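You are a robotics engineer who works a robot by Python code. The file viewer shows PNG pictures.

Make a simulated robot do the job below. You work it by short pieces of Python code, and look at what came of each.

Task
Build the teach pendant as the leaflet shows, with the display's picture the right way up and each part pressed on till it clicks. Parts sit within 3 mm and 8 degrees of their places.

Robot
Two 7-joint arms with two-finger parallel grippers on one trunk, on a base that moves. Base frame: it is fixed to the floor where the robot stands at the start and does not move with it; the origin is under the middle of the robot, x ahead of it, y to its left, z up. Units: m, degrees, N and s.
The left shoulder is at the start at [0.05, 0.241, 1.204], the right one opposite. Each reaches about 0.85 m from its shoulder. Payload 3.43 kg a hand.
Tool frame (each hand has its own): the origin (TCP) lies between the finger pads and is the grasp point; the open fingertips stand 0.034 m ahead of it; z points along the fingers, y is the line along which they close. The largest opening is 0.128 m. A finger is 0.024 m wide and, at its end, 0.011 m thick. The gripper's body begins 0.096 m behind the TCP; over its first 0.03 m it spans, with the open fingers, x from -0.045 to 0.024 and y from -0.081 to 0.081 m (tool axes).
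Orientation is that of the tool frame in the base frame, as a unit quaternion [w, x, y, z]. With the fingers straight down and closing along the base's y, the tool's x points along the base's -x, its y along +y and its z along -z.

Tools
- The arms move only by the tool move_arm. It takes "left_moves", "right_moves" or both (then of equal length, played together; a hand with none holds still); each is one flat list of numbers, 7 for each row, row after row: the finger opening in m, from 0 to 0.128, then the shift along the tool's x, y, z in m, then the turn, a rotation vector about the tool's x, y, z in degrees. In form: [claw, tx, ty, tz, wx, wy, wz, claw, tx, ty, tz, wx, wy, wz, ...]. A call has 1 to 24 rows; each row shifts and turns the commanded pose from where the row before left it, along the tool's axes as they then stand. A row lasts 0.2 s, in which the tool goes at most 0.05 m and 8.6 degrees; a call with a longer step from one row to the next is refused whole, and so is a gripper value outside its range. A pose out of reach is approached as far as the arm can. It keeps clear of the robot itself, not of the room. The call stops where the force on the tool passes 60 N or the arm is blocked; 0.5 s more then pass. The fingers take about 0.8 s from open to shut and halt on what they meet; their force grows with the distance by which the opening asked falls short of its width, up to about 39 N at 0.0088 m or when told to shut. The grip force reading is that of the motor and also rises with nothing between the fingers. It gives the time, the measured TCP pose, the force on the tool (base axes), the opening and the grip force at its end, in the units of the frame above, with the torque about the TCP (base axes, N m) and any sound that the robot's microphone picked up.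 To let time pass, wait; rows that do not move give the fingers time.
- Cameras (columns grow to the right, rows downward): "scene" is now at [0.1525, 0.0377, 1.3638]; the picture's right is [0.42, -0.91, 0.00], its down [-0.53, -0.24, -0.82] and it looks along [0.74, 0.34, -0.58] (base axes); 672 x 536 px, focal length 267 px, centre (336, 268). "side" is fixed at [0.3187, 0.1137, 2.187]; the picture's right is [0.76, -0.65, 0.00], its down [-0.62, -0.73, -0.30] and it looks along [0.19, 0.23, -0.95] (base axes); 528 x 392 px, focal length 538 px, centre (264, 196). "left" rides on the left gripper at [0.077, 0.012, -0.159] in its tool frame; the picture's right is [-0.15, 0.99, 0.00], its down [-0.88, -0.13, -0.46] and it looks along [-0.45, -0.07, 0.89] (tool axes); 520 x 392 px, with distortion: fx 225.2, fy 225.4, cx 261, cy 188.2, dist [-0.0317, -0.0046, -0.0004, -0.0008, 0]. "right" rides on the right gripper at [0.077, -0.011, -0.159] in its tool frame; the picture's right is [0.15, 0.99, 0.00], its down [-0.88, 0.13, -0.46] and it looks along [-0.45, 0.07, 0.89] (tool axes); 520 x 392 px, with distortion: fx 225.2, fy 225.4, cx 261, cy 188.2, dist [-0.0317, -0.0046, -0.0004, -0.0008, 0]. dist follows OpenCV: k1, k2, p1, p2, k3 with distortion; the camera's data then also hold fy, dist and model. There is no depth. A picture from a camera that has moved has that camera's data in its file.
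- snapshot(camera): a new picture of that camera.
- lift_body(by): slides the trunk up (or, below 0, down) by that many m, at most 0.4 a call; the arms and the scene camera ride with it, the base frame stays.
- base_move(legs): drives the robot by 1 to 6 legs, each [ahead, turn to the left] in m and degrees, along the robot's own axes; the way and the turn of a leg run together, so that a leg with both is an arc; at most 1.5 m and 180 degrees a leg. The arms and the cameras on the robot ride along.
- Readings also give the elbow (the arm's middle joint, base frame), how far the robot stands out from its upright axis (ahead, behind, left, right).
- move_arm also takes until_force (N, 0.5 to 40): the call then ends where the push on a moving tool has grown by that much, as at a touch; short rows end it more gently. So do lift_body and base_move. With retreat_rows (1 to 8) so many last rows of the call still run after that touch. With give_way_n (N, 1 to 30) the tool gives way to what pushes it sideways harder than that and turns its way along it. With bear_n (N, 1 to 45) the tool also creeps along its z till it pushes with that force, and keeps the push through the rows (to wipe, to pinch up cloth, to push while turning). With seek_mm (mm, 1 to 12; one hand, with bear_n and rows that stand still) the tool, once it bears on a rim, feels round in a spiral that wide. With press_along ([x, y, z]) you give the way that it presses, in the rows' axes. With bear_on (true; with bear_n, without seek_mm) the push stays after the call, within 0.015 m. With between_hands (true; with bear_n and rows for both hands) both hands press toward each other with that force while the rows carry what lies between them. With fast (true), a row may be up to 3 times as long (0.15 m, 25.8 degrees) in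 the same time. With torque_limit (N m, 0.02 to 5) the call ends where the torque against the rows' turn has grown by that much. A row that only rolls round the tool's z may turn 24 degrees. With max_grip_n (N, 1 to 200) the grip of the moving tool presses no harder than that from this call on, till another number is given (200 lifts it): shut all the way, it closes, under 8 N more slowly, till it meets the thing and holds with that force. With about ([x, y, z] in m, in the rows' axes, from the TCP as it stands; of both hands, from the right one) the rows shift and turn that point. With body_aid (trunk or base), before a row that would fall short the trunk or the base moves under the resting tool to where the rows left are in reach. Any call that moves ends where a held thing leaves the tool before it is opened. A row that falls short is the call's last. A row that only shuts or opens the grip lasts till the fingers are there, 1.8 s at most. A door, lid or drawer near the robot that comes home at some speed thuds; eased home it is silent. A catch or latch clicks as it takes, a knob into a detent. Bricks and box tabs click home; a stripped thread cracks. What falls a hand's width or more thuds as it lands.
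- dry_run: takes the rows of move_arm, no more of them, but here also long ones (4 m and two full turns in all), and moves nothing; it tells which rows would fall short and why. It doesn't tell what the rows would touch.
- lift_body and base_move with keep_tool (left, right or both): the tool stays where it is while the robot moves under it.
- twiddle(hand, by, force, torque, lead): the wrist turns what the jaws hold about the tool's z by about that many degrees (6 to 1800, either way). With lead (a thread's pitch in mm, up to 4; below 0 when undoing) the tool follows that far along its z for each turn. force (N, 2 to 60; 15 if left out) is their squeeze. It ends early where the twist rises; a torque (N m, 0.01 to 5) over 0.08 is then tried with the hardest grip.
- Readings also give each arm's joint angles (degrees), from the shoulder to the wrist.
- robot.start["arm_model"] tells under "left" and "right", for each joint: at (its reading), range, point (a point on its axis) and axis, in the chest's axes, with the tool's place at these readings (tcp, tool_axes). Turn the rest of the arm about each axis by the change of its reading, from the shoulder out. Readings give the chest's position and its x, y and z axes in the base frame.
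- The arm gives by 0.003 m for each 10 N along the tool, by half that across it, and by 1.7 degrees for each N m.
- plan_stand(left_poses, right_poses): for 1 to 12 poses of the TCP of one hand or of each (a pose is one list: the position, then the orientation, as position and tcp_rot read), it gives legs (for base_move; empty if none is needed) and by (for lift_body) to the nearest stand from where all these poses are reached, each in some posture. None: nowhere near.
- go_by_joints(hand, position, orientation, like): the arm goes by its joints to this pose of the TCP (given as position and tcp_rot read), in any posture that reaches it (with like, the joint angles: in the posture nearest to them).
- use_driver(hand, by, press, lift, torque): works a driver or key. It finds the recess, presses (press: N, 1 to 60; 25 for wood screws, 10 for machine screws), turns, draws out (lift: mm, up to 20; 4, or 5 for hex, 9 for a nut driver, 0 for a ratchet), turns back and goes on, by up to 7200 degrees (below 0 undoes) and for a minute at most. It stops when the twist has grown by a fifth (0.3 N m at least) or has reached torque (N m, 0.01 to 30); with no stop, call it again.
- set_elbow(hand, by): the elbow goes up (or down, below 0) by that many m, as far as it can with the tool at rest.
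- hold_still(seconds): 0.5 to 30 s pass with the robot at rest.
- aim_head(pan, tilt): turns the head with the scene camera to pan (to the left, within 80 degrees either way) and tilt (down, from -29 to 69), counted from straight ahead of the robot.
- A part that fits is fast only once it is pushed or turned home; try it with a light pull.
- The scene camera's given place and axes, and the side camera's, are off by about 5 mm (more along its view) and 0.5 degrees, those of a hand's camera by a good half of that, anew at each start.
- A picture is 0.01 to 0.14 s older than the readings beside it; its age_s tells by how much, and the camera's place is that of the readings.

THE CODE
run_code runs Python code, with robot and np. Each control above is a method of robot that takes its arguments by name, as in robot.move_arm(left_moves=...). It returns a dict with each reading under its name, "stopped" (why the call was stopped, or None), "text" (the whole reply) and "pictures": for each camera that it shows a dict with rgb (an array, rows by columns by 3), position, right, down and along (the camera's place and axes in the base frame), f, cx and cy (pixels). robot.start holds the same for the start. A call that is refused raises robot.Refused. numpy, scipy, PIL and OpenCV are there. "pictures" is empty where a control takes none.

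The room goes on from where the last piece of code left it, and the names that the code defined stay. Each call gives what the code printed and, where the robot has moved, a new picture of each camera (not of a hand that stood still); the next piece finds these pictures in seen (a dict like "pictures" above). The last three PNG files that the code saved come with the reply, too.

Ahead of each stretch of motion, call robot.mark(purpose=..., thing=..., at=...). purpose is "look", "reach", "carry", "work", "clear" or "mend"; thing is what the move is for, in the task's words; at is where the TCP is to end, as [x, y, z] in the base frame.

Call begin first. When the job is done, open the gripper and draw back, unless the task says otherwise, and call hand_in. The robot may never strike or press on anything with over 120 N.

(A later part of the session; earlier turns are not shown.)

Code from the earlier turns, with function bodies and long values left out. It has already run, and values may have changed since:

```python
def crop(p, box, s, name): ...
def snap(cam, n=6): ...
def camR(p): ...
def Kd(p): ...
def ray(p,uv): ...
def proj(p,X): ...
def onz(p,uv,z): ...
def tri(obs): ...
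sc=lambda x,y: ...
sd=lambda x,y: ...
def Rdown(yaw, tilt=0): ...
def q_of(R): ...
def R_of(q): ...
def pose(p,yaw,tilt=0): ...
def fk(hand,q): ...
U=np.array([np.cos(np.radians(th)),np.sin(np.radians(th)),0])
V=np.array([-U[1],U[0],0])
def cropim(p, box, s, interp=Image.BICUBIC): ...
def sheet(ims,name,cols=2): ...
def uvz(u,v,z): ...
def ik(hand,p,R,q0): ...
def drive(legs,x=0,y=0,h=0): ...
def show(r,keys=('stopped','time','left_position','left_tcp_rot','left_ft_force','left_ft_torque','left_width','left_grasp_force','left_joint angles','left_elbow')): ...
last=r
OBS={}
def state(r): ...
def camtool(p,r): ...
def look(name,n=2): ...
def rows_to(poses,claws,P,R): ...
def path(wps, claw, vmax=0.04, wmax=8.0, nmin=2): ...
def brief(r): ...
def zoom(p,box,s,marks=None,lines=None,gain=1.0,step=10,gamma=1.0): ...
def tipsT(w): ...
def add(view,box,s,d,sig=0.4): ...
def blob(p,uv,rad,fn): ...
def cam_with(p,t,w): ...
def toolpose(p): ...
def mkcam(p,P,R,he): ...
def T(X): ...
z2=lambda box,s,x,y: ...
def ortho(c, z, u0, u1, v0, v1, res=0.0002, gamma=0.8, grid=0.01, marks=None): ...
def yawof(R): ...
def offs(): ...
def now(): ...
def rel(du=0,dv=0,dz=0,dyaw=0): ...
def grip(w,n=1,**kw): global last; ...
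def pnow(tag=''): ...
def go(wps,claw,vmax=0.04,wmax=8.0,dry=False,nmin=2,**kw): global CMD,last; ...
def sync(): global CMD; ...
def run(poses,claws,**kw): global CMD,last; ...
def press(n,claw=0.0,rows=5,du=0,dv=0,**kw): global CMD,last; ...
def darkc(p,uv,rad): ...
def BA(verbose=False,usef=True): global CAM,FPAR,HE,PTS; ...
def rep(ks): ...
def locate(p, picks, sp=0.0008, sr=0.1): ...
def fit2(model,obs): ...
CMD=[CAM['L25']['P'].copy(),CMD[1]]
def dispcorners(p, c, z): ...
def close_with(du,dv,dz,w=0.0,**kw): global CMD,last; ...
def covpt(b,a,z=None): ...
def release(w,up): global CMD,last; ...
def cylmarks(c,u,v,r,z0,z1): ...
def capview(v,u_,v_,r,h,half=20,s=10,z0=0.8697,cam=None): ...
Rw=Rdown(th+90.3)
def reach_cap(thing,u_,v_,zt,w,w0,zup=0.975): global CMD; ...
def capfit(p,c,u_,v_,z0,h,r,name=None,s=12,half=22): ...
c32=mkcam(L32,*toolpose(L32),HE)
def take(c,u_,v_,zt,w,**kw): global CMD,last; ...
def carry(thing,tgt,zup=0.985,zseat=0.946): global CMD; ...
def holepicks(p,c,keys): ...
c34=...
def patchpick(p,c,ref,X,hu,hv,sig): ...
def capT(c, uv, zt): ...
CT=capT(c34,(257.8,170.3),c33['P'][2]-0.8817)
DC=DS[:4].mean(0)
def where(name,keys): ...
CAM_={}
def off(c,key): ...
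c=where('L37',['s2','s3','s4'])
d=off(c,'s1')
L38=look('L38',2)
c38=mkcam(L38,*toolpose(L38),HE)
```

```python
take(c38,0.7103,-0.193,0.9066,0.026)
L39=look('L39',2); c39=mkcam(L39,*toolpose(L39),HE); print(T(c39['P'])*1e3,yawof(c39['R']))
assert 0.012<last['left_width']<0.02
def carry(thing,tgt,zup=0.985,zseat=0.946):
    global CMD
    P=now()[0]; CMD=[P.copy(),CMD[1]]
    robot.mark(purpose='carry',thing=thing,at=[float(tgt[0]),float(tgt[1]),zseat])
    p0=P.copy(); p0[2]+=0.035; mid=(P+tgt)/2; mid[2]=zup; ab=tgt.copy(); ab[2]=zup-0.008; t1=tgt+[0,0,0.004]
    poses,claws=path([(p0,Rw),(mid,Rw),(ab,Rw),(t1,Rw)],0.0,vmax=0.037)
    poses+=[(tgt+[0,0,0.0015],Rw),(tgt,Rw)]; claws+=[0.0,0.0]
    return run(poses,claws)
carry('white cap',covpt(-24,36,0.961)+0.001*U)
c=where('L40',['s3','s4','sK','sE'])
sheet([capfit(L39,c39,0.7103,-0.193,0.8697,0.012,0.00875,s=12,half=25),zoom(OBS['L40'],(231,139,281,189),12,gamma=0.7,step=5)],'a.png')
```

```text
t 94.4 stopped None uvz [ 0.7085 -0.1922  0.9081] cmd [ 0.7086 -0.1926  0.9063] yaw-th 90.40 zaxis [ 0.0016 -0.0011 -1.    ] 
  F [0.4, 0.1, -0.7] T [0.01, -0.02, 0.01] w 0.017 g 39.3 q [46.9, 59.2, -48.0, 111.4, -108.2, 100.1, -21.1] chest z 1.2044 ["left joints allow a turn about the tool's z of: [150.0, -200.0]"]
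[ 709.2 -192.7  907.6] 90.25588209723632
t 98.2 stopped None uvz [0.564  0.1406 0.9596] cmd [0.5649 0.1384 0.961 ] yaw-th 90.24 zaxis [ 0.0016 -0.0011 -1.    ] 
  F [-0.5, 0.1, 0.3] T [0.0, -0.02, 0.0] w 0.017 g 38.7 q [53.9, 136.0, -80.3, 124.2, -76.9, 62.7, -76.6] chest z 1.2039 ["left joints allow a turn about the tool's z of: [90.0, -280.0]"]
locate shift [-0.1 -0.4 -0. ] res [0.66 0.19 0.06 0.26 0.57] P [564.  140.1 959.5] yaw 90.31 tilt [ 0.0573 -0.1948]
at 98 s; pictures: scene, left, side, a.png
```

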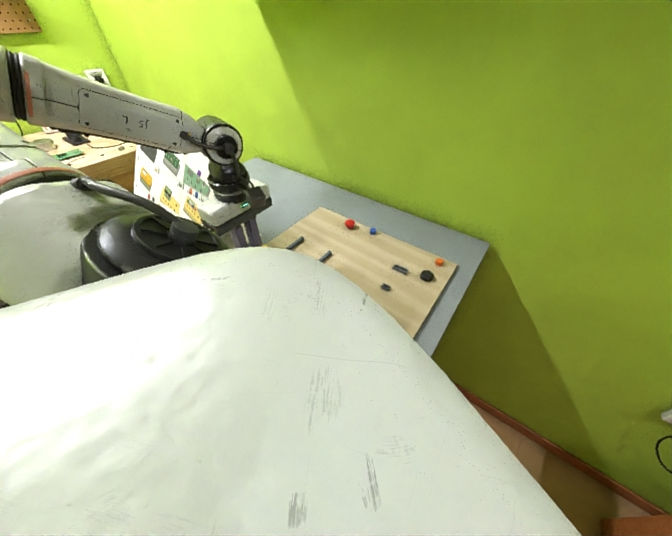

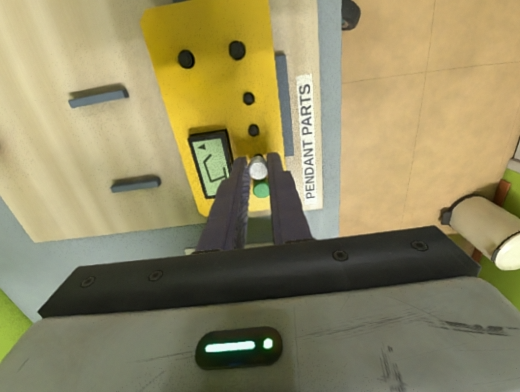

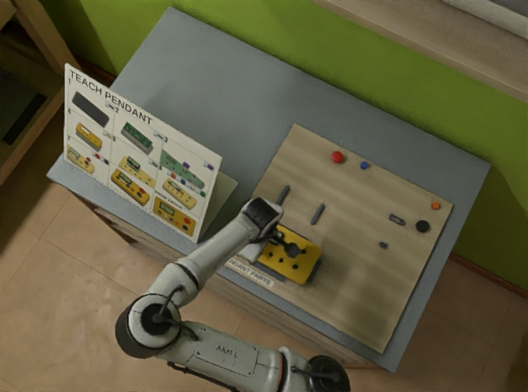

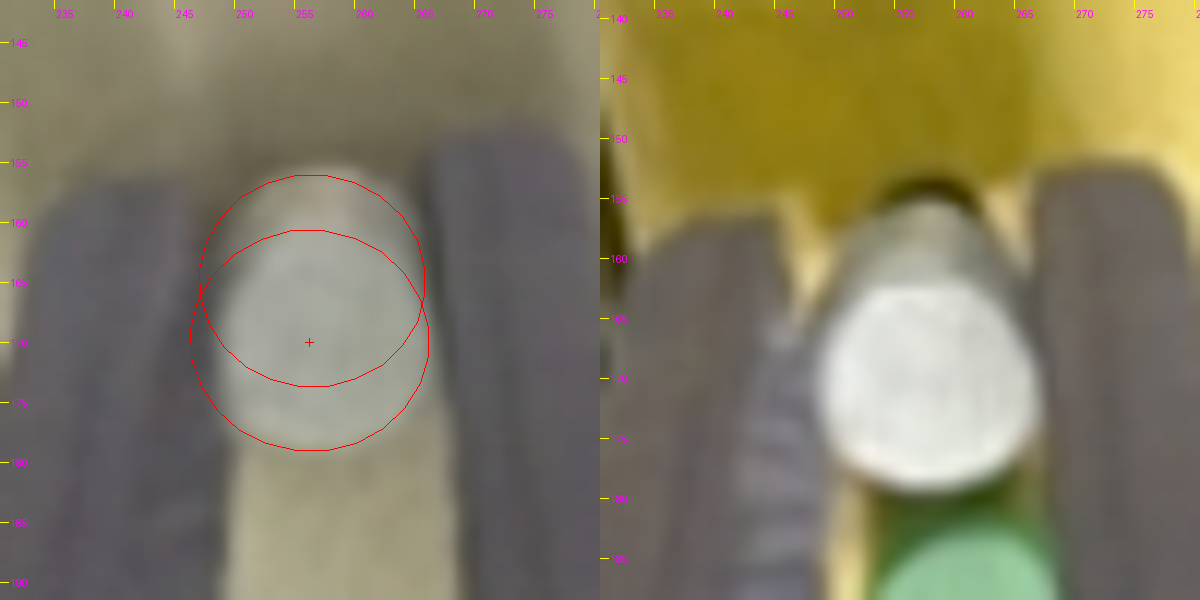

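```python
def seat(thing,key,keys,name,c,zabove=0.9185,zon=0.9125,F=14):
    d=off(c,key); z=(c['P']+c['R']@CT)[2]
    go([rel(d[0]*0.6,d[1]*0.6,min(-0.002,zabove+0.001-z))],0.0,vmax=0.003)
    c=where(name+'a',keys); d=off(c,key)
    if np.hypot(d[0],d[1])>0.0022: print('not centred'); return False
    go([rel(d[0]*0.75,d[1]*0.75,-0.0015),rel(d[0]*0.75,d[1]*0.75,-0.015)],0.0,vmax=0.0015,until_force=5)
    snapped='snap' in last['text']
    c=where(name+'b',keys); d=off(c,key); z=(c['P']+c['R']@CT)[2]
    if z>zon and not snapped: print('high'); return False
    robot.mark(purpose='work',thing=thing,at=[float(a) for a in c['P']-[0,0,0.001]])
    press(F,rows=4); snapped|='snap' in last['text']
    c=where(name+'c',keys); d=off(c,key)
    return snapped
CT=capT(c,(257.9,170.5),c39['P'][2]-0.8817); CT[2]+=0.012; print(CT*1e3)
ok=seat('white cap','s2',['s3','s4','sK','sE'],'L41',c); print(ok)
zoom(list(OBS.values())[-1],(170,80,310,210),7,gamma=0.7).save('a.png')
```

```text
[-0.4158  0.2756 37.8917]
foot [563.7 140.4 921.6] to go [ 0.1 -2. ]
t 99.0 stopped None uvz [0.5637 0.1392 0.9572] cmd [0.5649 0.1372 0.9589] yaw-th 90.56 zaxis [ 0. -0. -1.] 
  F [0.1, 0.4, 0.1] T [0.0, 0.03, -0.02] w 0.017 g 39.4 q [53.9, 135.9, -80.6, 124.7, -77.4, 62.1, -76.1] chest z 1.2039 ["left joints allow a turn about the tool's z of: [90.0, -280.0]"]
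locate shift [-0.5  0.1 -0.2] res [0.62 0.06 0.03 0.25 0.51] P [562.9 138.4 957.4] yaw 90.44 tilt [ 0.0688 -0.0802]
foot [562.6 138.8 919.5] to go [ 1.2 -0.3]
t 101.7 stopped stopped in row 11 (left hand): the force on the tool changed by as much as was asked; the commanded pose now lies on the row's line, as far along as the tool got uvz [0.5646 0.1386 0.9496] cmd [0.5658 0.137  0.9496] yaw-th 90.31 zaxis [ 0.0016 -0.0011 -1.    ] 
  F [0.1, 0.2, 1.3] T [0.02, -0.03, -0.03] w 0.017 g 38.9 q [53.5, 134.8, -82.0, 124.3, -78.5, 60.7, -75.5] chest z 1.2039 ["left joints allow a turn about the tool's z of: [90.0, -290.0]", "stopped in row 11 (left hand): the force on the tool changed by as much as was asked; the commanded pose now lies on the row's line, as far along as the tool got"]
locate shift [-0.7  0.7  0.4] res [0.24 0.25 0.29 0.28 0.58] P [564.2 138.6 948.4] yaw 90.35 tilt [ 0.1432 -0.1547]
foot [564.  138.9 910.5] to go [-0.2 -0.4]
t 102.6 stopped None uvz [0.5653 0.1391 0.9473] cmd [0.5658 0.137  0.9429] yaw-th 90.40 zaxis [ 0.0034  0.0049 -1.    ] 
  F [-1.3, -0.1, 13.3] T [-0.01, 0.08, -0.02] w 0.017 g 39.2 q [53.4, 134.6, -82.3, 124.2, -78.8, 60.3, -75.4] chest z 1.2048 ['left_mean force: [-0.1, 0.36, 9.37]', 'right_mean force: [-0.12, 0.28, -0.05]', "left joints allow a turn about the tool's z of: [90.0, -300.0]", 'heard: snap']
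locate shift [-1.4  0.  -0.1] res [0.3  0.26 0.18 0.13 0.51] P [563.9 138.6 947.9] yaw 90.39 tilt [0.1662 0.0688]
foot [563.8 139.1 910. ] to go [ 0.1 -0.6]
True
at 103 s; pictures: scene, left, side, a.png
```

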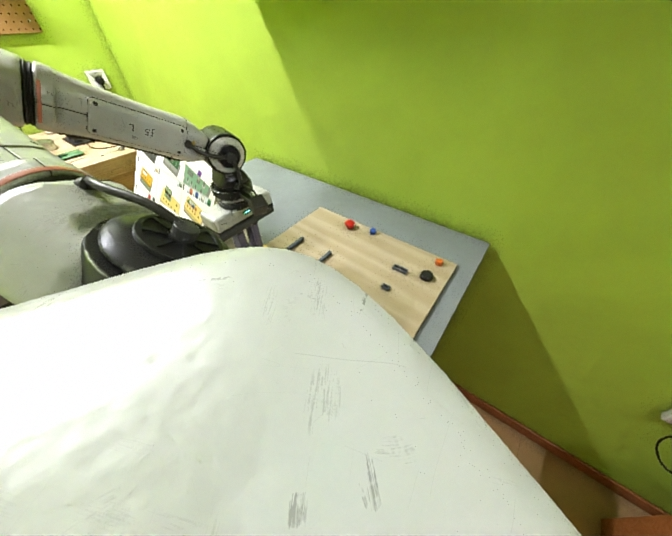

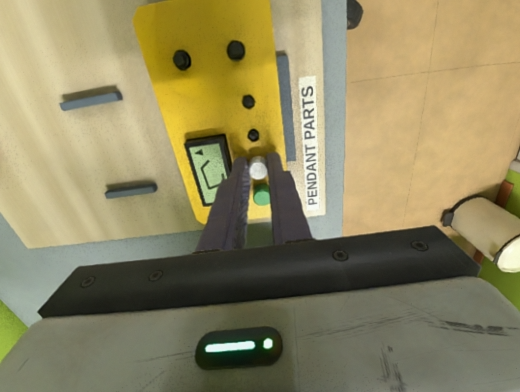

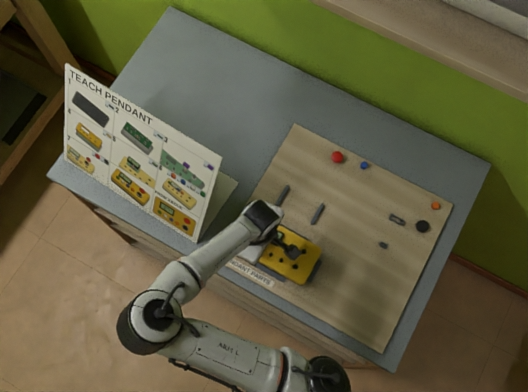

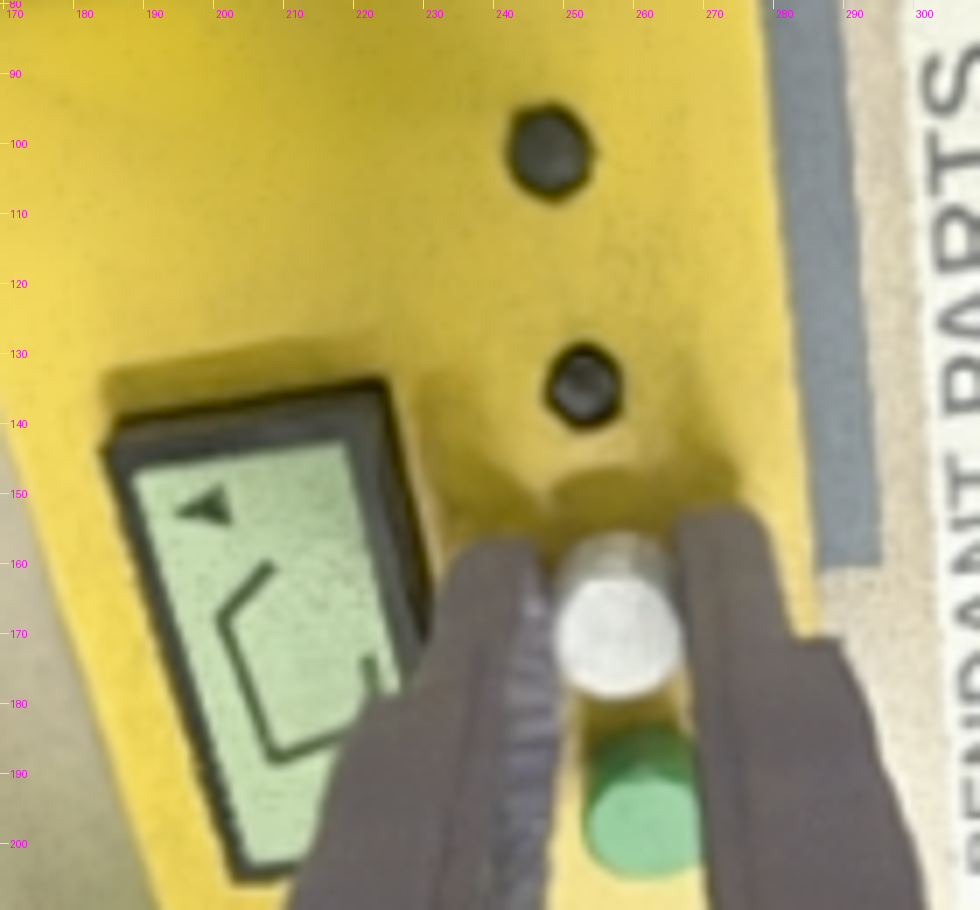

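```python
robot.mark(purpose='clear',thing='white cap',at=[float(a) for a in covpt(-24,36,0.97)])
release(0.0225,0.005)
r=reach_cap('blue cap',0.8933,0.0188,0.910,0.03,0.0225)
if r is not None:
    L42=look('L42',2); c42=mkcam(L42,*toolpose(L42),HE); print(T(c42['P'])*1e3,yawof(c42['R']))
    capfit(L42,c42,0.8933,0.0188,0.8697,0.012,0.00875,s=14,half=30).save('a.png')
```

```text
t 103.6 stopped None uvz [0.564  0.1396 0.9459] cmd [0.5658 0.137  0.9479] yaw-th 90.56 zaxis [ 0. -0. -1.] 
  F [-0.7, 0.7, 0.9] T [-0.03, 0.02, 0.02] w 0.023 g 0.0 q [53.3, 134.5, -82.4, 124.1, -78.7, 60.2, -75.5] chest z 1.2034 ["left joints allow a turn about the tool's z of: [90.0, -300.0]"]
t 106.7 stopped None uvz [0.8912 0.0172 0.9126] cmd [0.8933 0.0188 0.91  ] yaw-th 90.31 zaxis [ 0. -0. -1.] 
  F [-0.7, 0.2, 0.0] T [-0.03, 0.0, 0.02] w 0.0301 g 0.0 q [58.1, 60.1, -44.5, 55.9, -112.3, 95.0, -75.2] chest z 1.2063 ["left joints allow a turn about the tool's z of: [90.0, -250.0]"]
[891.7  15.9 912.4] 90.28678700858396
at 107 s; pictures: scene, left, side, a.png
```

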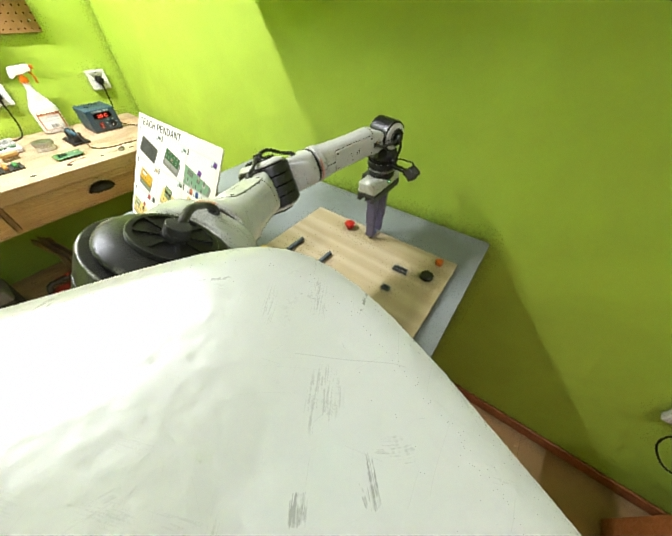

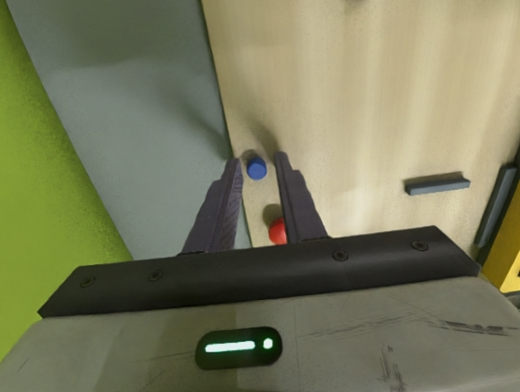

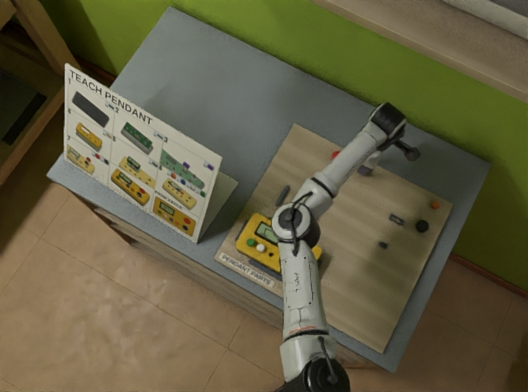

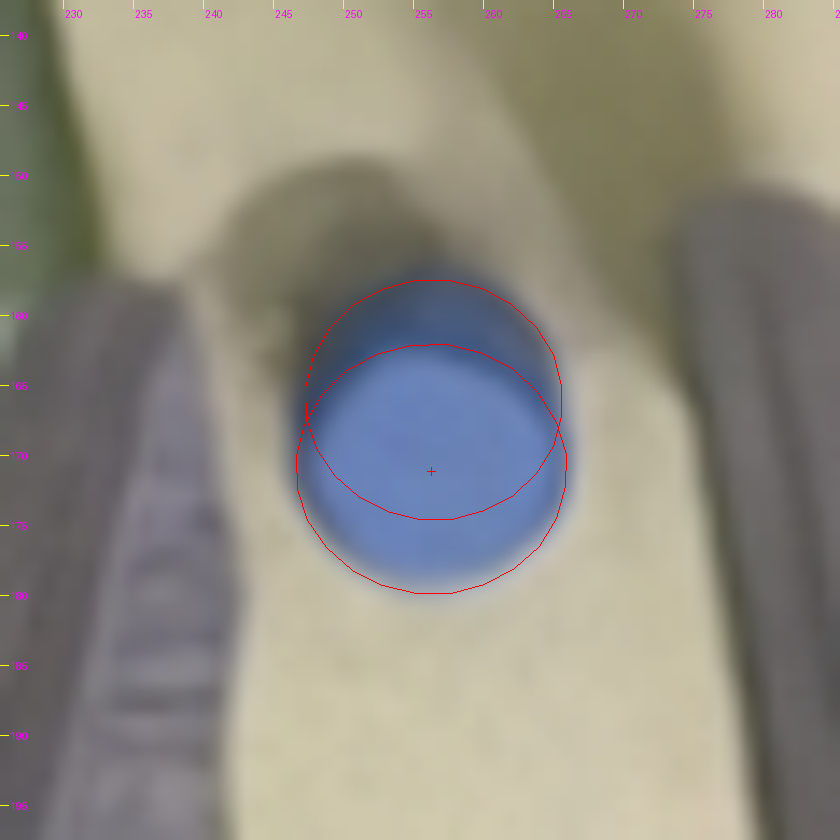

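```python
take(c42,0.8933,0.0185,0.9068,0.026)
L43=look('L43',2); c43=mkcam(L43,*toolpose(L43),HE); print(T(c43['P'])*1e3,yawof(c43['R']))
assert 0.012<last['left_width']<0.02
carry('blue cap',covpt(-24,8,0.961)+0.001*U)
c=where('L44',['s4','sK','sE'])
sheet([capfit(L43,c43,0.8933,0.0188,0.8697,0.012,0.00875,s=12,half=25),zoom(OBS['L44'],(231,139,281,189),12,gamma=0.7,step=5)],'a.png')
```

```text
t 107.9 stopped None uvz [0.8909 0.0187 0.9078] cmd [0.8949 0.0214 0.9044] yaw-th 90.31 zaxis [ 0. -0. -1.] 
  F [0.0, 0.7, 0.7] T [0.0, 0.05, 0.04] w 0.0168 g 38.8 q [57.9, 59.9, -44.7, 55.0, -112.3, 94.3, -75.9] chest z 1.2063 ["left joints allow a turn about the tool's z of: [90.0, -250.0]"]
[892.4  19.3 907.3] 90.2432377816417
t 111.4 stopped None uvz [0.5663 0.1118 0.9603] cmd [0.565  0.1104 0.961 ] yaw-th 90.15 zaxis [ 0.0005 -0.0028 -1.    ] 
  F [0.6, 0.4, -0.3] T [0.0, 0.0, -0.03] w 0.0168 g 39.1 q [51.2, 134.9, -77.3, 128.4, -77.7, 61.3, -70.6] chest z 1.2045 ["left joints allow a turn about the tool's z of: [100.0, -270.0]"]
locate shift [-1.4 -0.4 -0.5] res [0.51 0.43 0.63] P [565.6 111.  958.6] yaw 90.24 tilt [-0.0286 -0.2464]
at 111 s; pictures: scene, left, side, a.png
```

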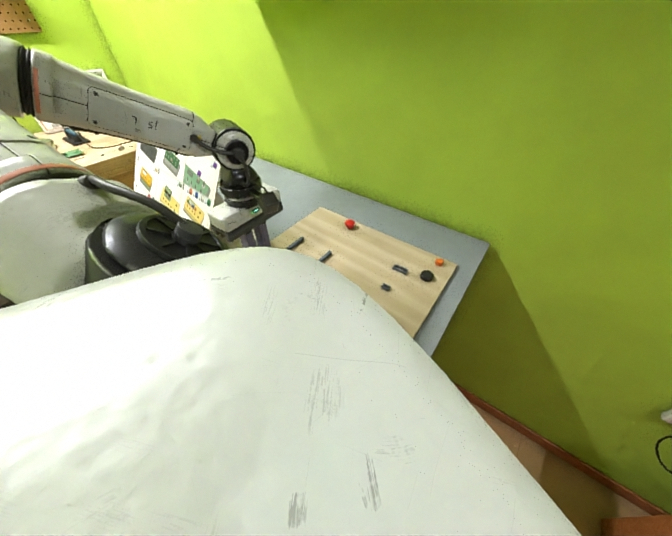

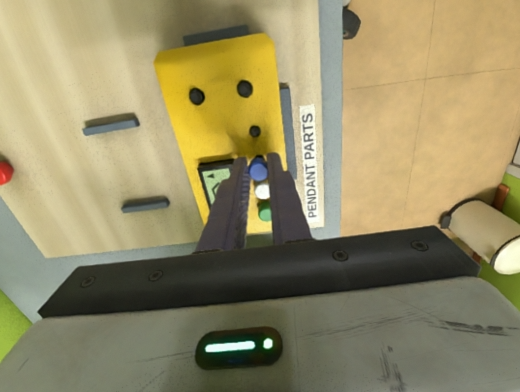

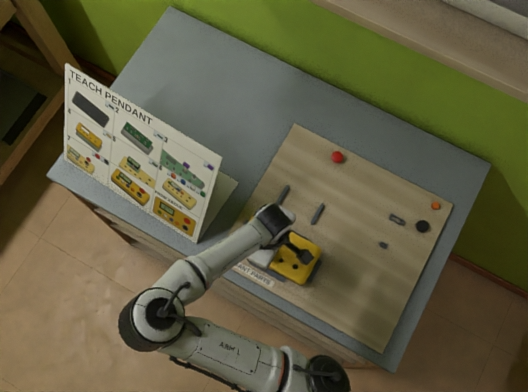

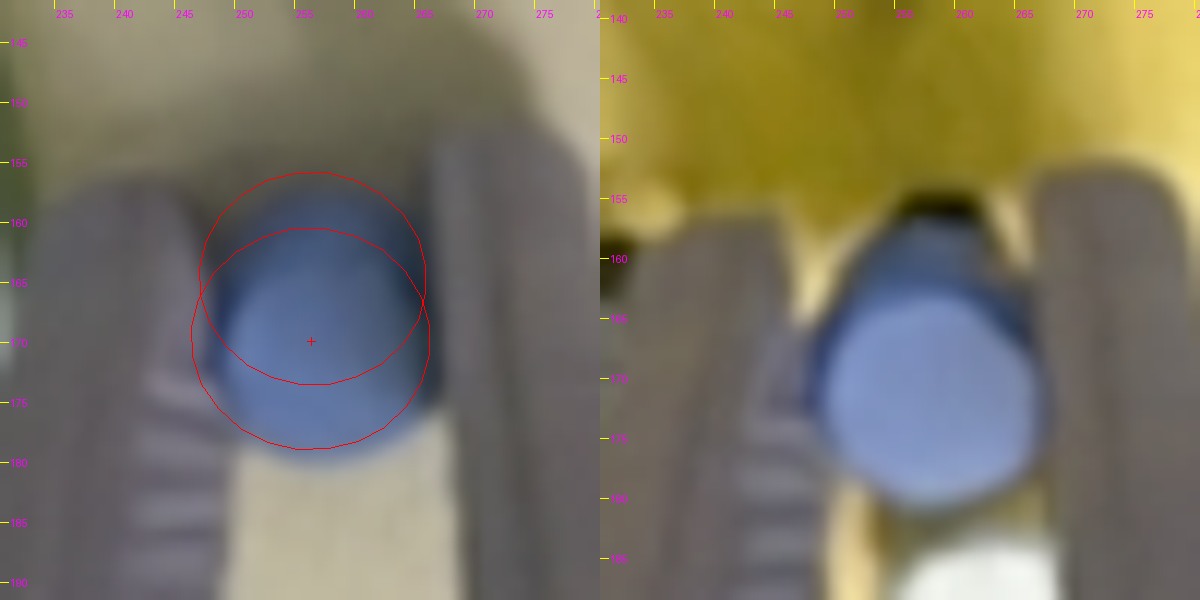

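```python
cref=CAM_['L41a']
def where(name,keys):
    p=look(name,2); c=mkcam(p,*toolpose(p),HE); pk=holepicks(p,c,keys)
    for X,ref,hu,hv,sg in [(DC-0.012*V,c34,0.015,0.016,0.3),(DC+0.012*V,c34,0.015,0.016,0.3),(uvz(0.5085,0.088,0.8699),cref,0.011,0.02,0.5)]:
        try:
            a,q=patchpick(p,c,ref,X,hu,hv,sg)
            if q>0.88: pk.append(a)
        except Exception as e: pass
    c=locate(p,pk); CAM_[name]=c; return c
c=where('L44x',['s4','sK','sE'])
CT=capT(c,(258.1,171.8),c43['P'][2]-0.8817); CT[2]+=0.012; print(CT*1e3)
ok=seat('blue cap','s3',['s4','sK','sE'],'L45',c); print(ok)
zoom(list(OBS.values())[-1],(170,80,310,230),6,gamma=0.7).save('a.png')
```

```text
locate shift [-1.4 -0.4 -0.3] res [0.56 0.35 0.58 0.44] P [565.5 111.  958.8] yaw 90.23 tilt [-0.0401 -0.2406]
[-1.5266  0.2874 37.5618]
foot [565.2 112.4 921.2] to go [-1.2 -2. ]
t 112.3 stopped None uvz [0.5644 0.1105 0.9585] cmd [0.5643 0.1092 0.959 ] yaw-th 90.15 zaxis [ 0.0005 -0.0028 -1.    ] 
  F [0.1, 0.0, 0.1] T [-0.01, 0.0, -0.02] w 0.0168 g 39.1 q [51.1, 134.8, -77.4, 128.8, -78.1, 61.0, -70.0] chest z 1.2045 ["left joints allow a turn about the tool's z of: [100.0, -270.0]"]
locate shift [-0.9  0.  -0.5] res [0.59 0.52 0.83 0.27] P [564.2 109.  957.9] yaw 90.13 tilt [ 0.0115 -0.1719]
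foot [563.9 110.4 920.4] to go [0.1 0. ]
t 114.8 stopped stopped in row 10 (left hand): the force on the tool changed by as much as was asked; the commanded pose now lies on the row's line, as far along as the tool got uvz [0.5648 0.1108 0.9485] cmd [0.5644 0.1092 0.9485] yaw-th 90.15 zaxis [-0.0011 -0.0016 -1.    ] 
  F [0.3, -0.6, 2.0] T [0.0, -0.01, 0.0] w 0.0168 g 38.7 q [50.6, 133.7, -79.2, 128.4, -79.5, 59.2, -69.5] chest z 1.2044 ["left joints allow a turn about the tool's z of: [100.0, -280.0]", "stopped in row 10 (left hand): the force on the tool changed by as much as was asked; the commanded pose now lies on the row's line, as far along as the tool got"]
locate shift [-0.8 -0.1 -0.2] res [0.08 0.3  0.16 0.23] P [565.1 110.4 947.8] yaw 90.19 tilt [-0.0115 -0.1432]
foot [564.8 111.8 910.2] to go [-0.8 -1.4]
t 115.8 stopped None uvz [0.5636 0.1117 0.9468] cmd [0.5644 0.1092 0.9424] yaw-th 90.31 zaxis [ 0.0016 -0.0011 -1.    ] 
  F [-0.8, -0.1, 13.4] T [-0.03, 0.02, 0.0] w 0.0168 g 39.6 q [50.5, 133.5, -79.4, 128.4, -79.9, 58.8, -69.2] chest z 1.2039 ['left_mean force: [-0.59, -0.25, 10.0]', 'right_mean force: [-0.3, -0.05, 0.36]', "left joints allow a turn about the tool's z of: [100.0, -280.0]", 'heard: snap']
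locate shift [-0.9 -0.1 -0.1] res [0.1  0.14 0.25 0.2 ] P [564.8 110.2 946.1] yaw 90.20 tilt [ 0.1089 -0.1604]
foot [564.5 111.7 908.5] to go [-0.5 -1.2]
True
at 116 s; pictures: scene, left, side, a.png
```

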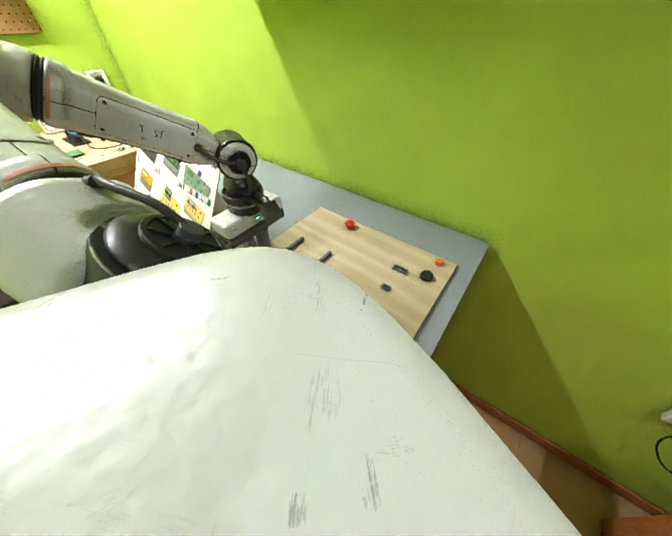

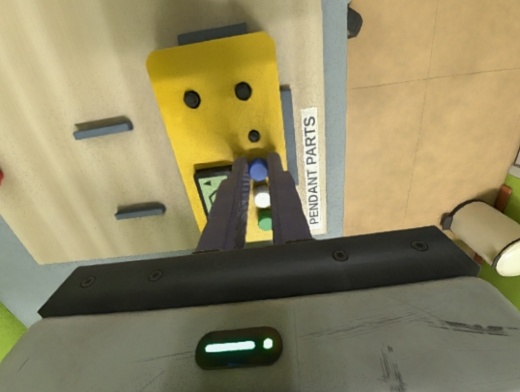

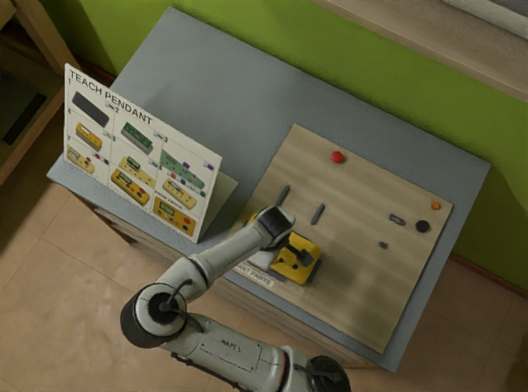

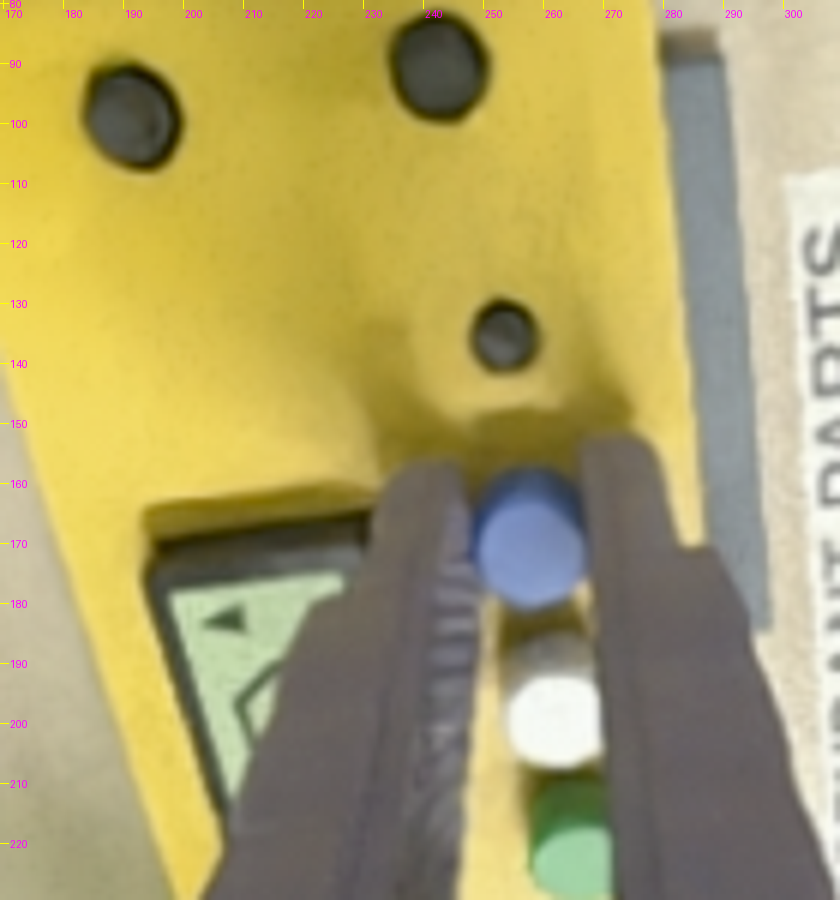

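```python
robot.mark(purpose='clear',thing='blue cap',at=[float(a) for a in covpt(-24,8,0.97)])
release(0.0225,0.005)
r=reach_cap('orange cap',0.885,-0.186,0.910,0.03,0.0225)
if r is not None:
    L46=look('L46',2); c46=mkcam(L46,*toolpose(L46),HE); print(T(c46['P'])*1e3,yawof(c46['R']))
    capfit(L46,c46,0.885,-0.186,0.8697,0.012,0.00875,s=14,half=30).save('a.png')
```

```text
t 116.9 stopped None uvz [0.5652 0.1111 0.9452] cmd [0.5644 0.1092 0.9474] yaw-th 90.31 zaxis [ 0.0005 -0.0028 -1.    ] 
  F [-0.2, 0.2, 0.3] T [0.0, 0.03, -0.01] w 0.0229 g 0.0 q [50.4, 133.5, -79.4, 128.6, -79.9, 58.7, -69.2] chest z 1.203 ["left joints allow a turn about the tool's z of: [100.0, -280.0]"]
t 120.8 stopped None uvz [ 0.8829 -0.1857  0.9106] cmd [ 0.885 -0.186  0.91 ] yaw-th 90.24 zaxis [ 0.0016 -0.0011 -1.    ] 
  F [0.3, -0.5, -0.1] T [0.05, -0.01, -0.04] w 0.0299 g 0.1 q [64.9, 41.9, -52.5, 61.7, -116.0, 97.8, -52.1] chest z 1.2063 ["left joints allow a turn about the tool's z of: [120.0, -240.0]"]
[ 883.1 -187.2  911. ] 90.16557543547498
at 121 s; pictures: scene, left, side, a.png
```

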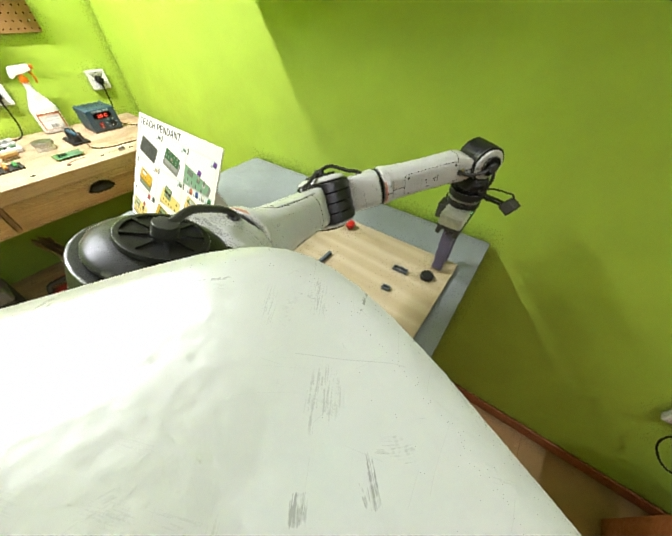

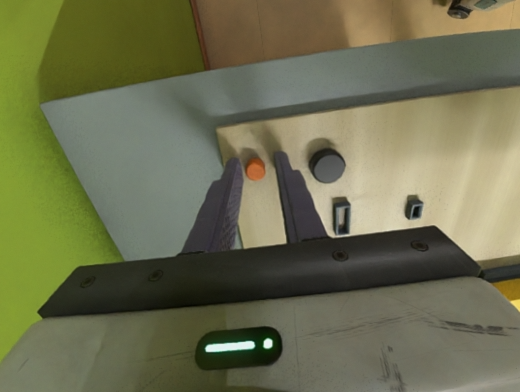

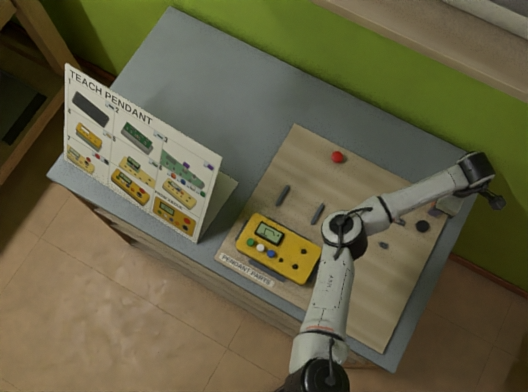

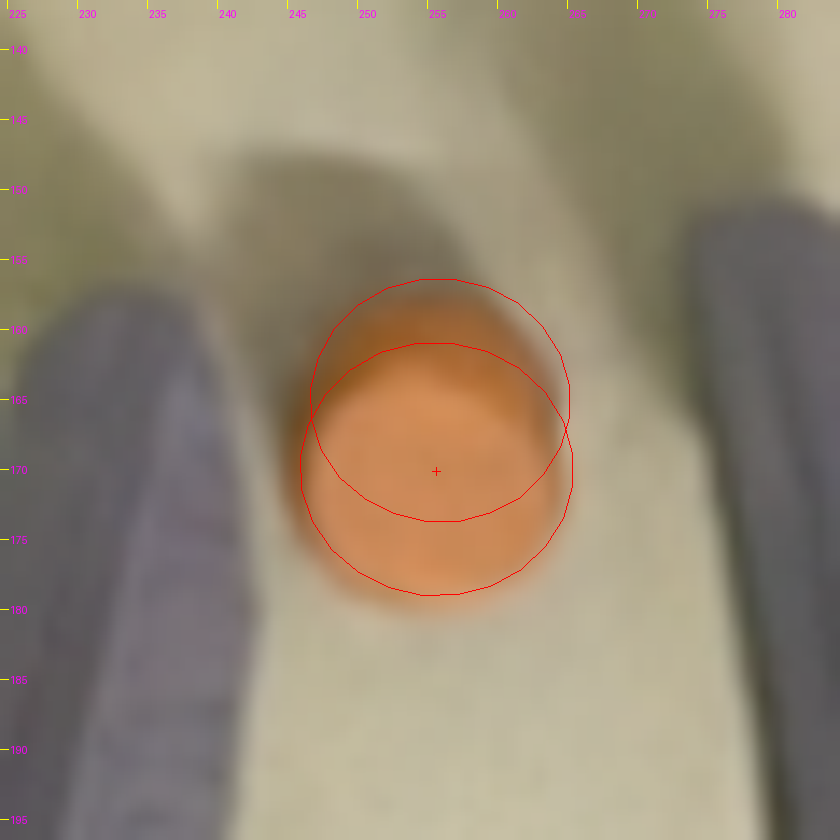

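```python
CAM['L46']=c46; CAM['L38']=c38; CAM['L42']=c42; CAM['L32']=c32
take(c46,0.8858,-0.1852,0.9066,0.026)
L47=look('L47',2); c47=mkcam(L47,*toolpose(L47),HE); print(T(c47['P'])*1e3,yawof(c47['R']))
assert 0.012<last['left_width']<0.02
carry('orange cap',covpt(-24,-20,0.961)+0.0005*U-0.001*V)
c=where('L48',['sK','sE'])
sheet([capfit(L47,c47,0.8858,-0.1852,0.8697,0.012,0.00875,s=12,half=25),zoom(OBS['L48'],(231,139,281,189),12,gamma=0.7,step=5)],'a.png')
sheet([capview(v,0.821,-0.1797,0.015,0.011,28,8) for v in('L46','L38','L26','L14')],'b.png',2)
```

```text
t 122.2 stopped None uvz [ 0.8858 -0.1841  0.9065] cmd [ 0.8877 -0.1839  0.9056] yaw-th 90.24 zaxis [ 0.0016 -0.0011 -1.    ] 
  F [0.2, -0.8, -0.8] T [-0.01, 0.0, -0.02] w 0.0169 g 38.8 q [65.1, 41.5, -52.7, 60.0, -116.1, 97.2, -53.2] chest z 1.2062 ["left joints allow a turn about the tool's z of: [120.0, -240.0]"]
[ 887.1 -184.7  906.7] 90.22053236075264
t 126.2 stopped None uvz [0.5622 0.0825 0.9636] cmd [0.5647 0.0814 0.961 ] yaw-th 90.15 zaxis [ 0.0021 -0.0039 -1.    ] 
  F [-0.2, 0.2, -1.4] T [0.01, -0.02, -0.03] w 0.0169 g 39.0 q [55.5, 133.0, -76.2, 132.9, -80.7, 65.5, -63.3] chest z 1.206 ["left joints allow a turn about the tool's z of: [110.0, -250.0]"]
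locate shift [-0.3  0.4 -0. ] res [0.73 0.77 0.21] P [562.9  81.8 963.3] yaw 90.16 tilt [-0.0802 -0.2636]
at 126 s; pictures: scene, left, side, a.png, b.png
```

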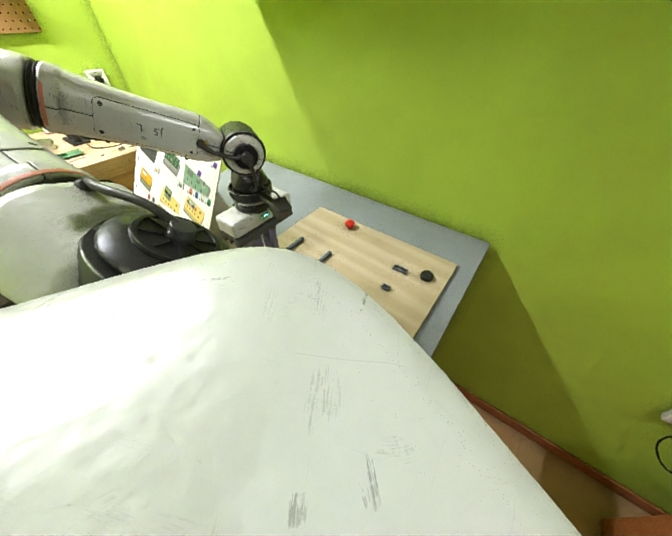

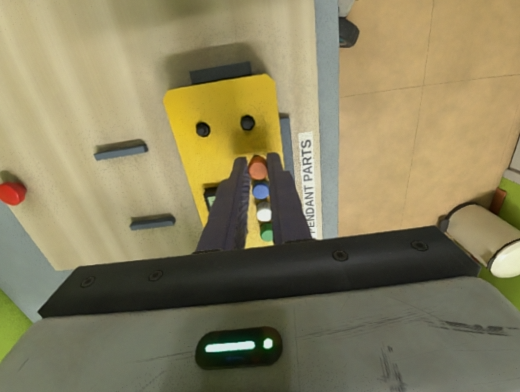

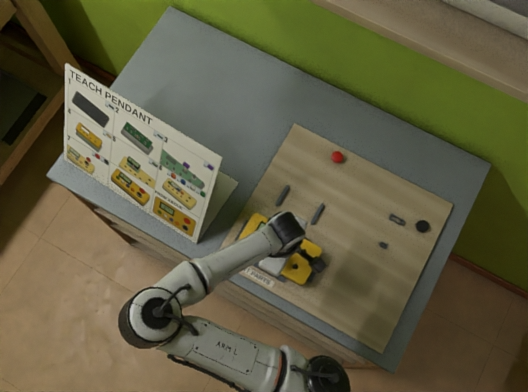

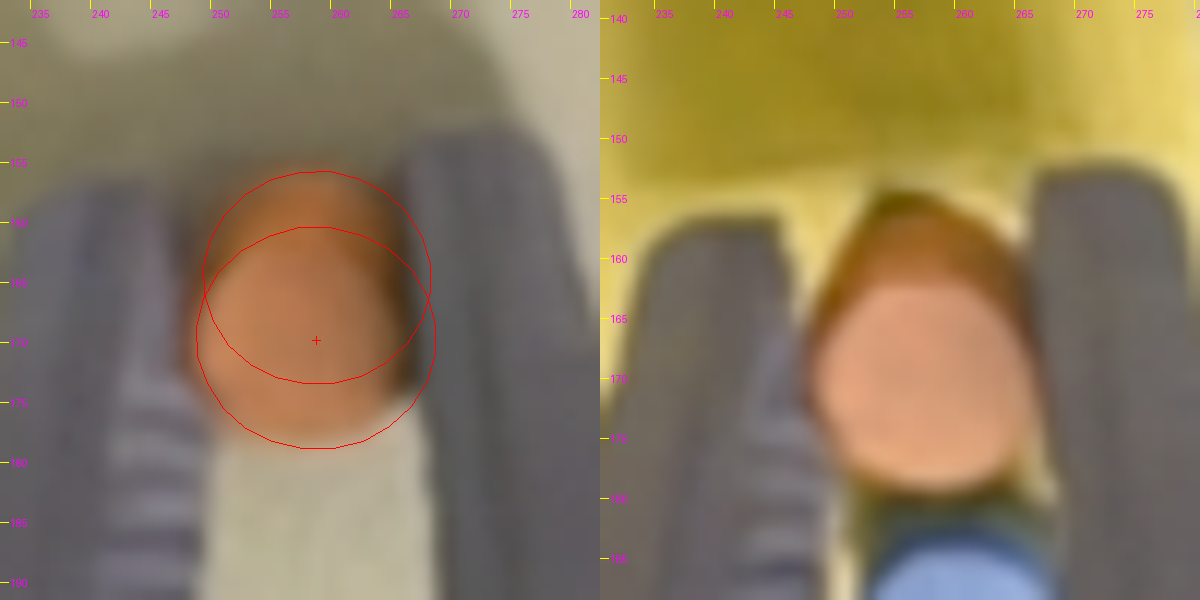

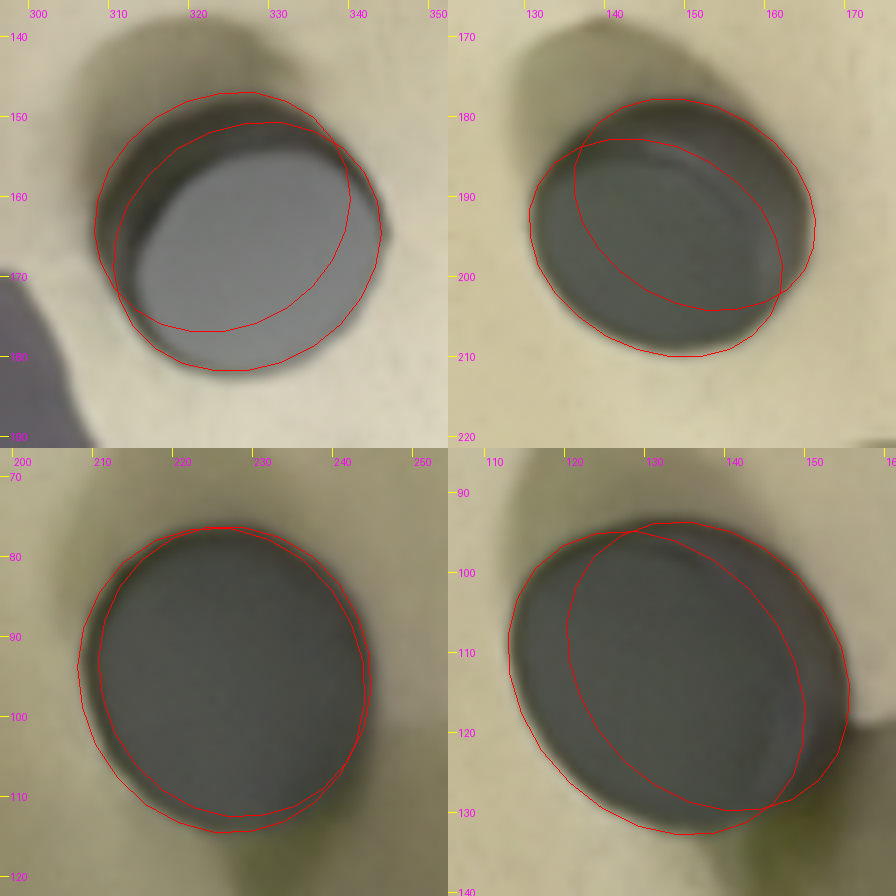

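```python
cref2=CAM_['L45b']
def where(name,keys):
    p=look(name,2); c=mkcam(p,*toolpose(p),HE); pk=holepicks(p,c,keys)
    for X,ref,hu,hv,sg in [(uvz(0.5085,0.088,0.8699),cref,0.011,0.02,0.5),(covpt(-46,-91),cref2,0.008,0.008,0.5),(covpt(46,-91),cref2,0.008,0.008,0.5)]:
        try:
            a,q=patchpick(p,c,ref,X,hu,hv,sg)
            if q>0.88 and np.linalg.norm(a[1]-proj(c,X))<3.5: pk.append(a)
        except Exception as e: pass
    c=locate(p,pk); CAM_[name]=c; return c
c=where('L48x',['sK','sE'])
CT=capT(c,(257.8,170.4),c47['P'][2]-0.8817); CT[2]+=0.012; print(CT*1e3)
ok=seat('orange cap','s4',['sK','sE'],'L49',c); print(ok)
zoom(list(OBS.values())[-1],(160,60,320,250),5,gamma=0.7).save('a.png')
```

```text
locate shift [-0.3  0.4 -0. ] res [0.69 0.75 0.2 ] P [562.9  81.9 963.3] yaw 90.16 tilt [-0.0802 -0.2636]
[ 0.0587  0.2665 37.0074]
foot [562.6  81.6 926.3] to go [1.6 0.8]
t 127.3 stopped None uvz [0.5636 0.0837 0.9548] cmd [0.5656 0.0819 0.9542] yaw-th 90.15 zaxis [ 0.0021 -0.0039 -1.    ] 
  F [-0.7, 0.1, 0.2] T [0.03, -0.01, -0.01] w 0.0169 g 39.1 q [55.0, 132.0, -77.5, 132.5, -82.0, 64.1, -62.8] chest z 1.206 ["left joints allow a turn about the tool's z of: [110.0, -260.0]"]
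locate shift [-0.2  0.1 -0.1] res [0.09 0.27 0.18] P [564.3  82.8 954.2] yaw 90.20 tilt [-0.0458 -0.2636]
foot [564.   82.5 917.2] to go [ 0.1 -0.1]
t 129.4 stopped stopped in row 8 (left hand): the force on the tool changed by as much as was asked; the commanded pose now lies on the row's line, as far along as the tool got uvz [0.5661 0.0838 0.9477] cmd [0.5657 0.0819 0.9477] yaw-th 90.15 zaxis [ 0.0021 -0.0039 -1.    ] 
  F [-1.3, 0.5, 0.8] T [0.01, 0.03, 0.01] w 0.0169 g 38.4 q [54.6, 131.3, -78.7, 132.2, -83.1, 62.9, -62.3] chest z 1.2059 ["left joints allow a turn about the tool's z of: [110.0, -260.0]", "stopped in row 8 (left hand): the force on the tool changed by as much as was asked; the commanded pose now lies on the row's line, as far along as the tool got"]
locate shift [-1.2  0.4 -0.1] res [0.19 0.43 0.24] P [565.3  83.4 947.5] yaw 90.19 tilt [-0.0344 -0.3266]
foot [565.   83.2 910.5] to go [-0.8 -0.7]
t 130.3 stopped None uvz [0.5645 0.084  0.9458] cmd [0.5657 0.0819 0.9413] yaw-th 90.15 zaxis [ 0.0005 -0.0028 -1.    ] 
  F [-2.1, 0.9, 13.7] T [-0.01, 0.06, 0.02] w 0.0169 g 39.4 q [54.4, 131.0, -78.9, 132.1, -83.5, 62.6, -62.2] chest z 1.2048 ['left_mean force: [-2.06, 1.39, 10.76]', 'right_mean force: [0.0, -0.19, 0.14]', "left joints allow a turn about the tool's z of: [110.0, -270.0]", 'heard: snap']
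locate shift [-0.7  0.3 -0. ] res [0.1  0.38 0.28] P [565.   83.4 945.9] yaw 90.16 tilt [-0.0229 -0.1318]
foot [564.7  83.3 908.9] to go [-0.6 -0.8]
True
at 130 s; pictures: scene, left, side, a.png
```

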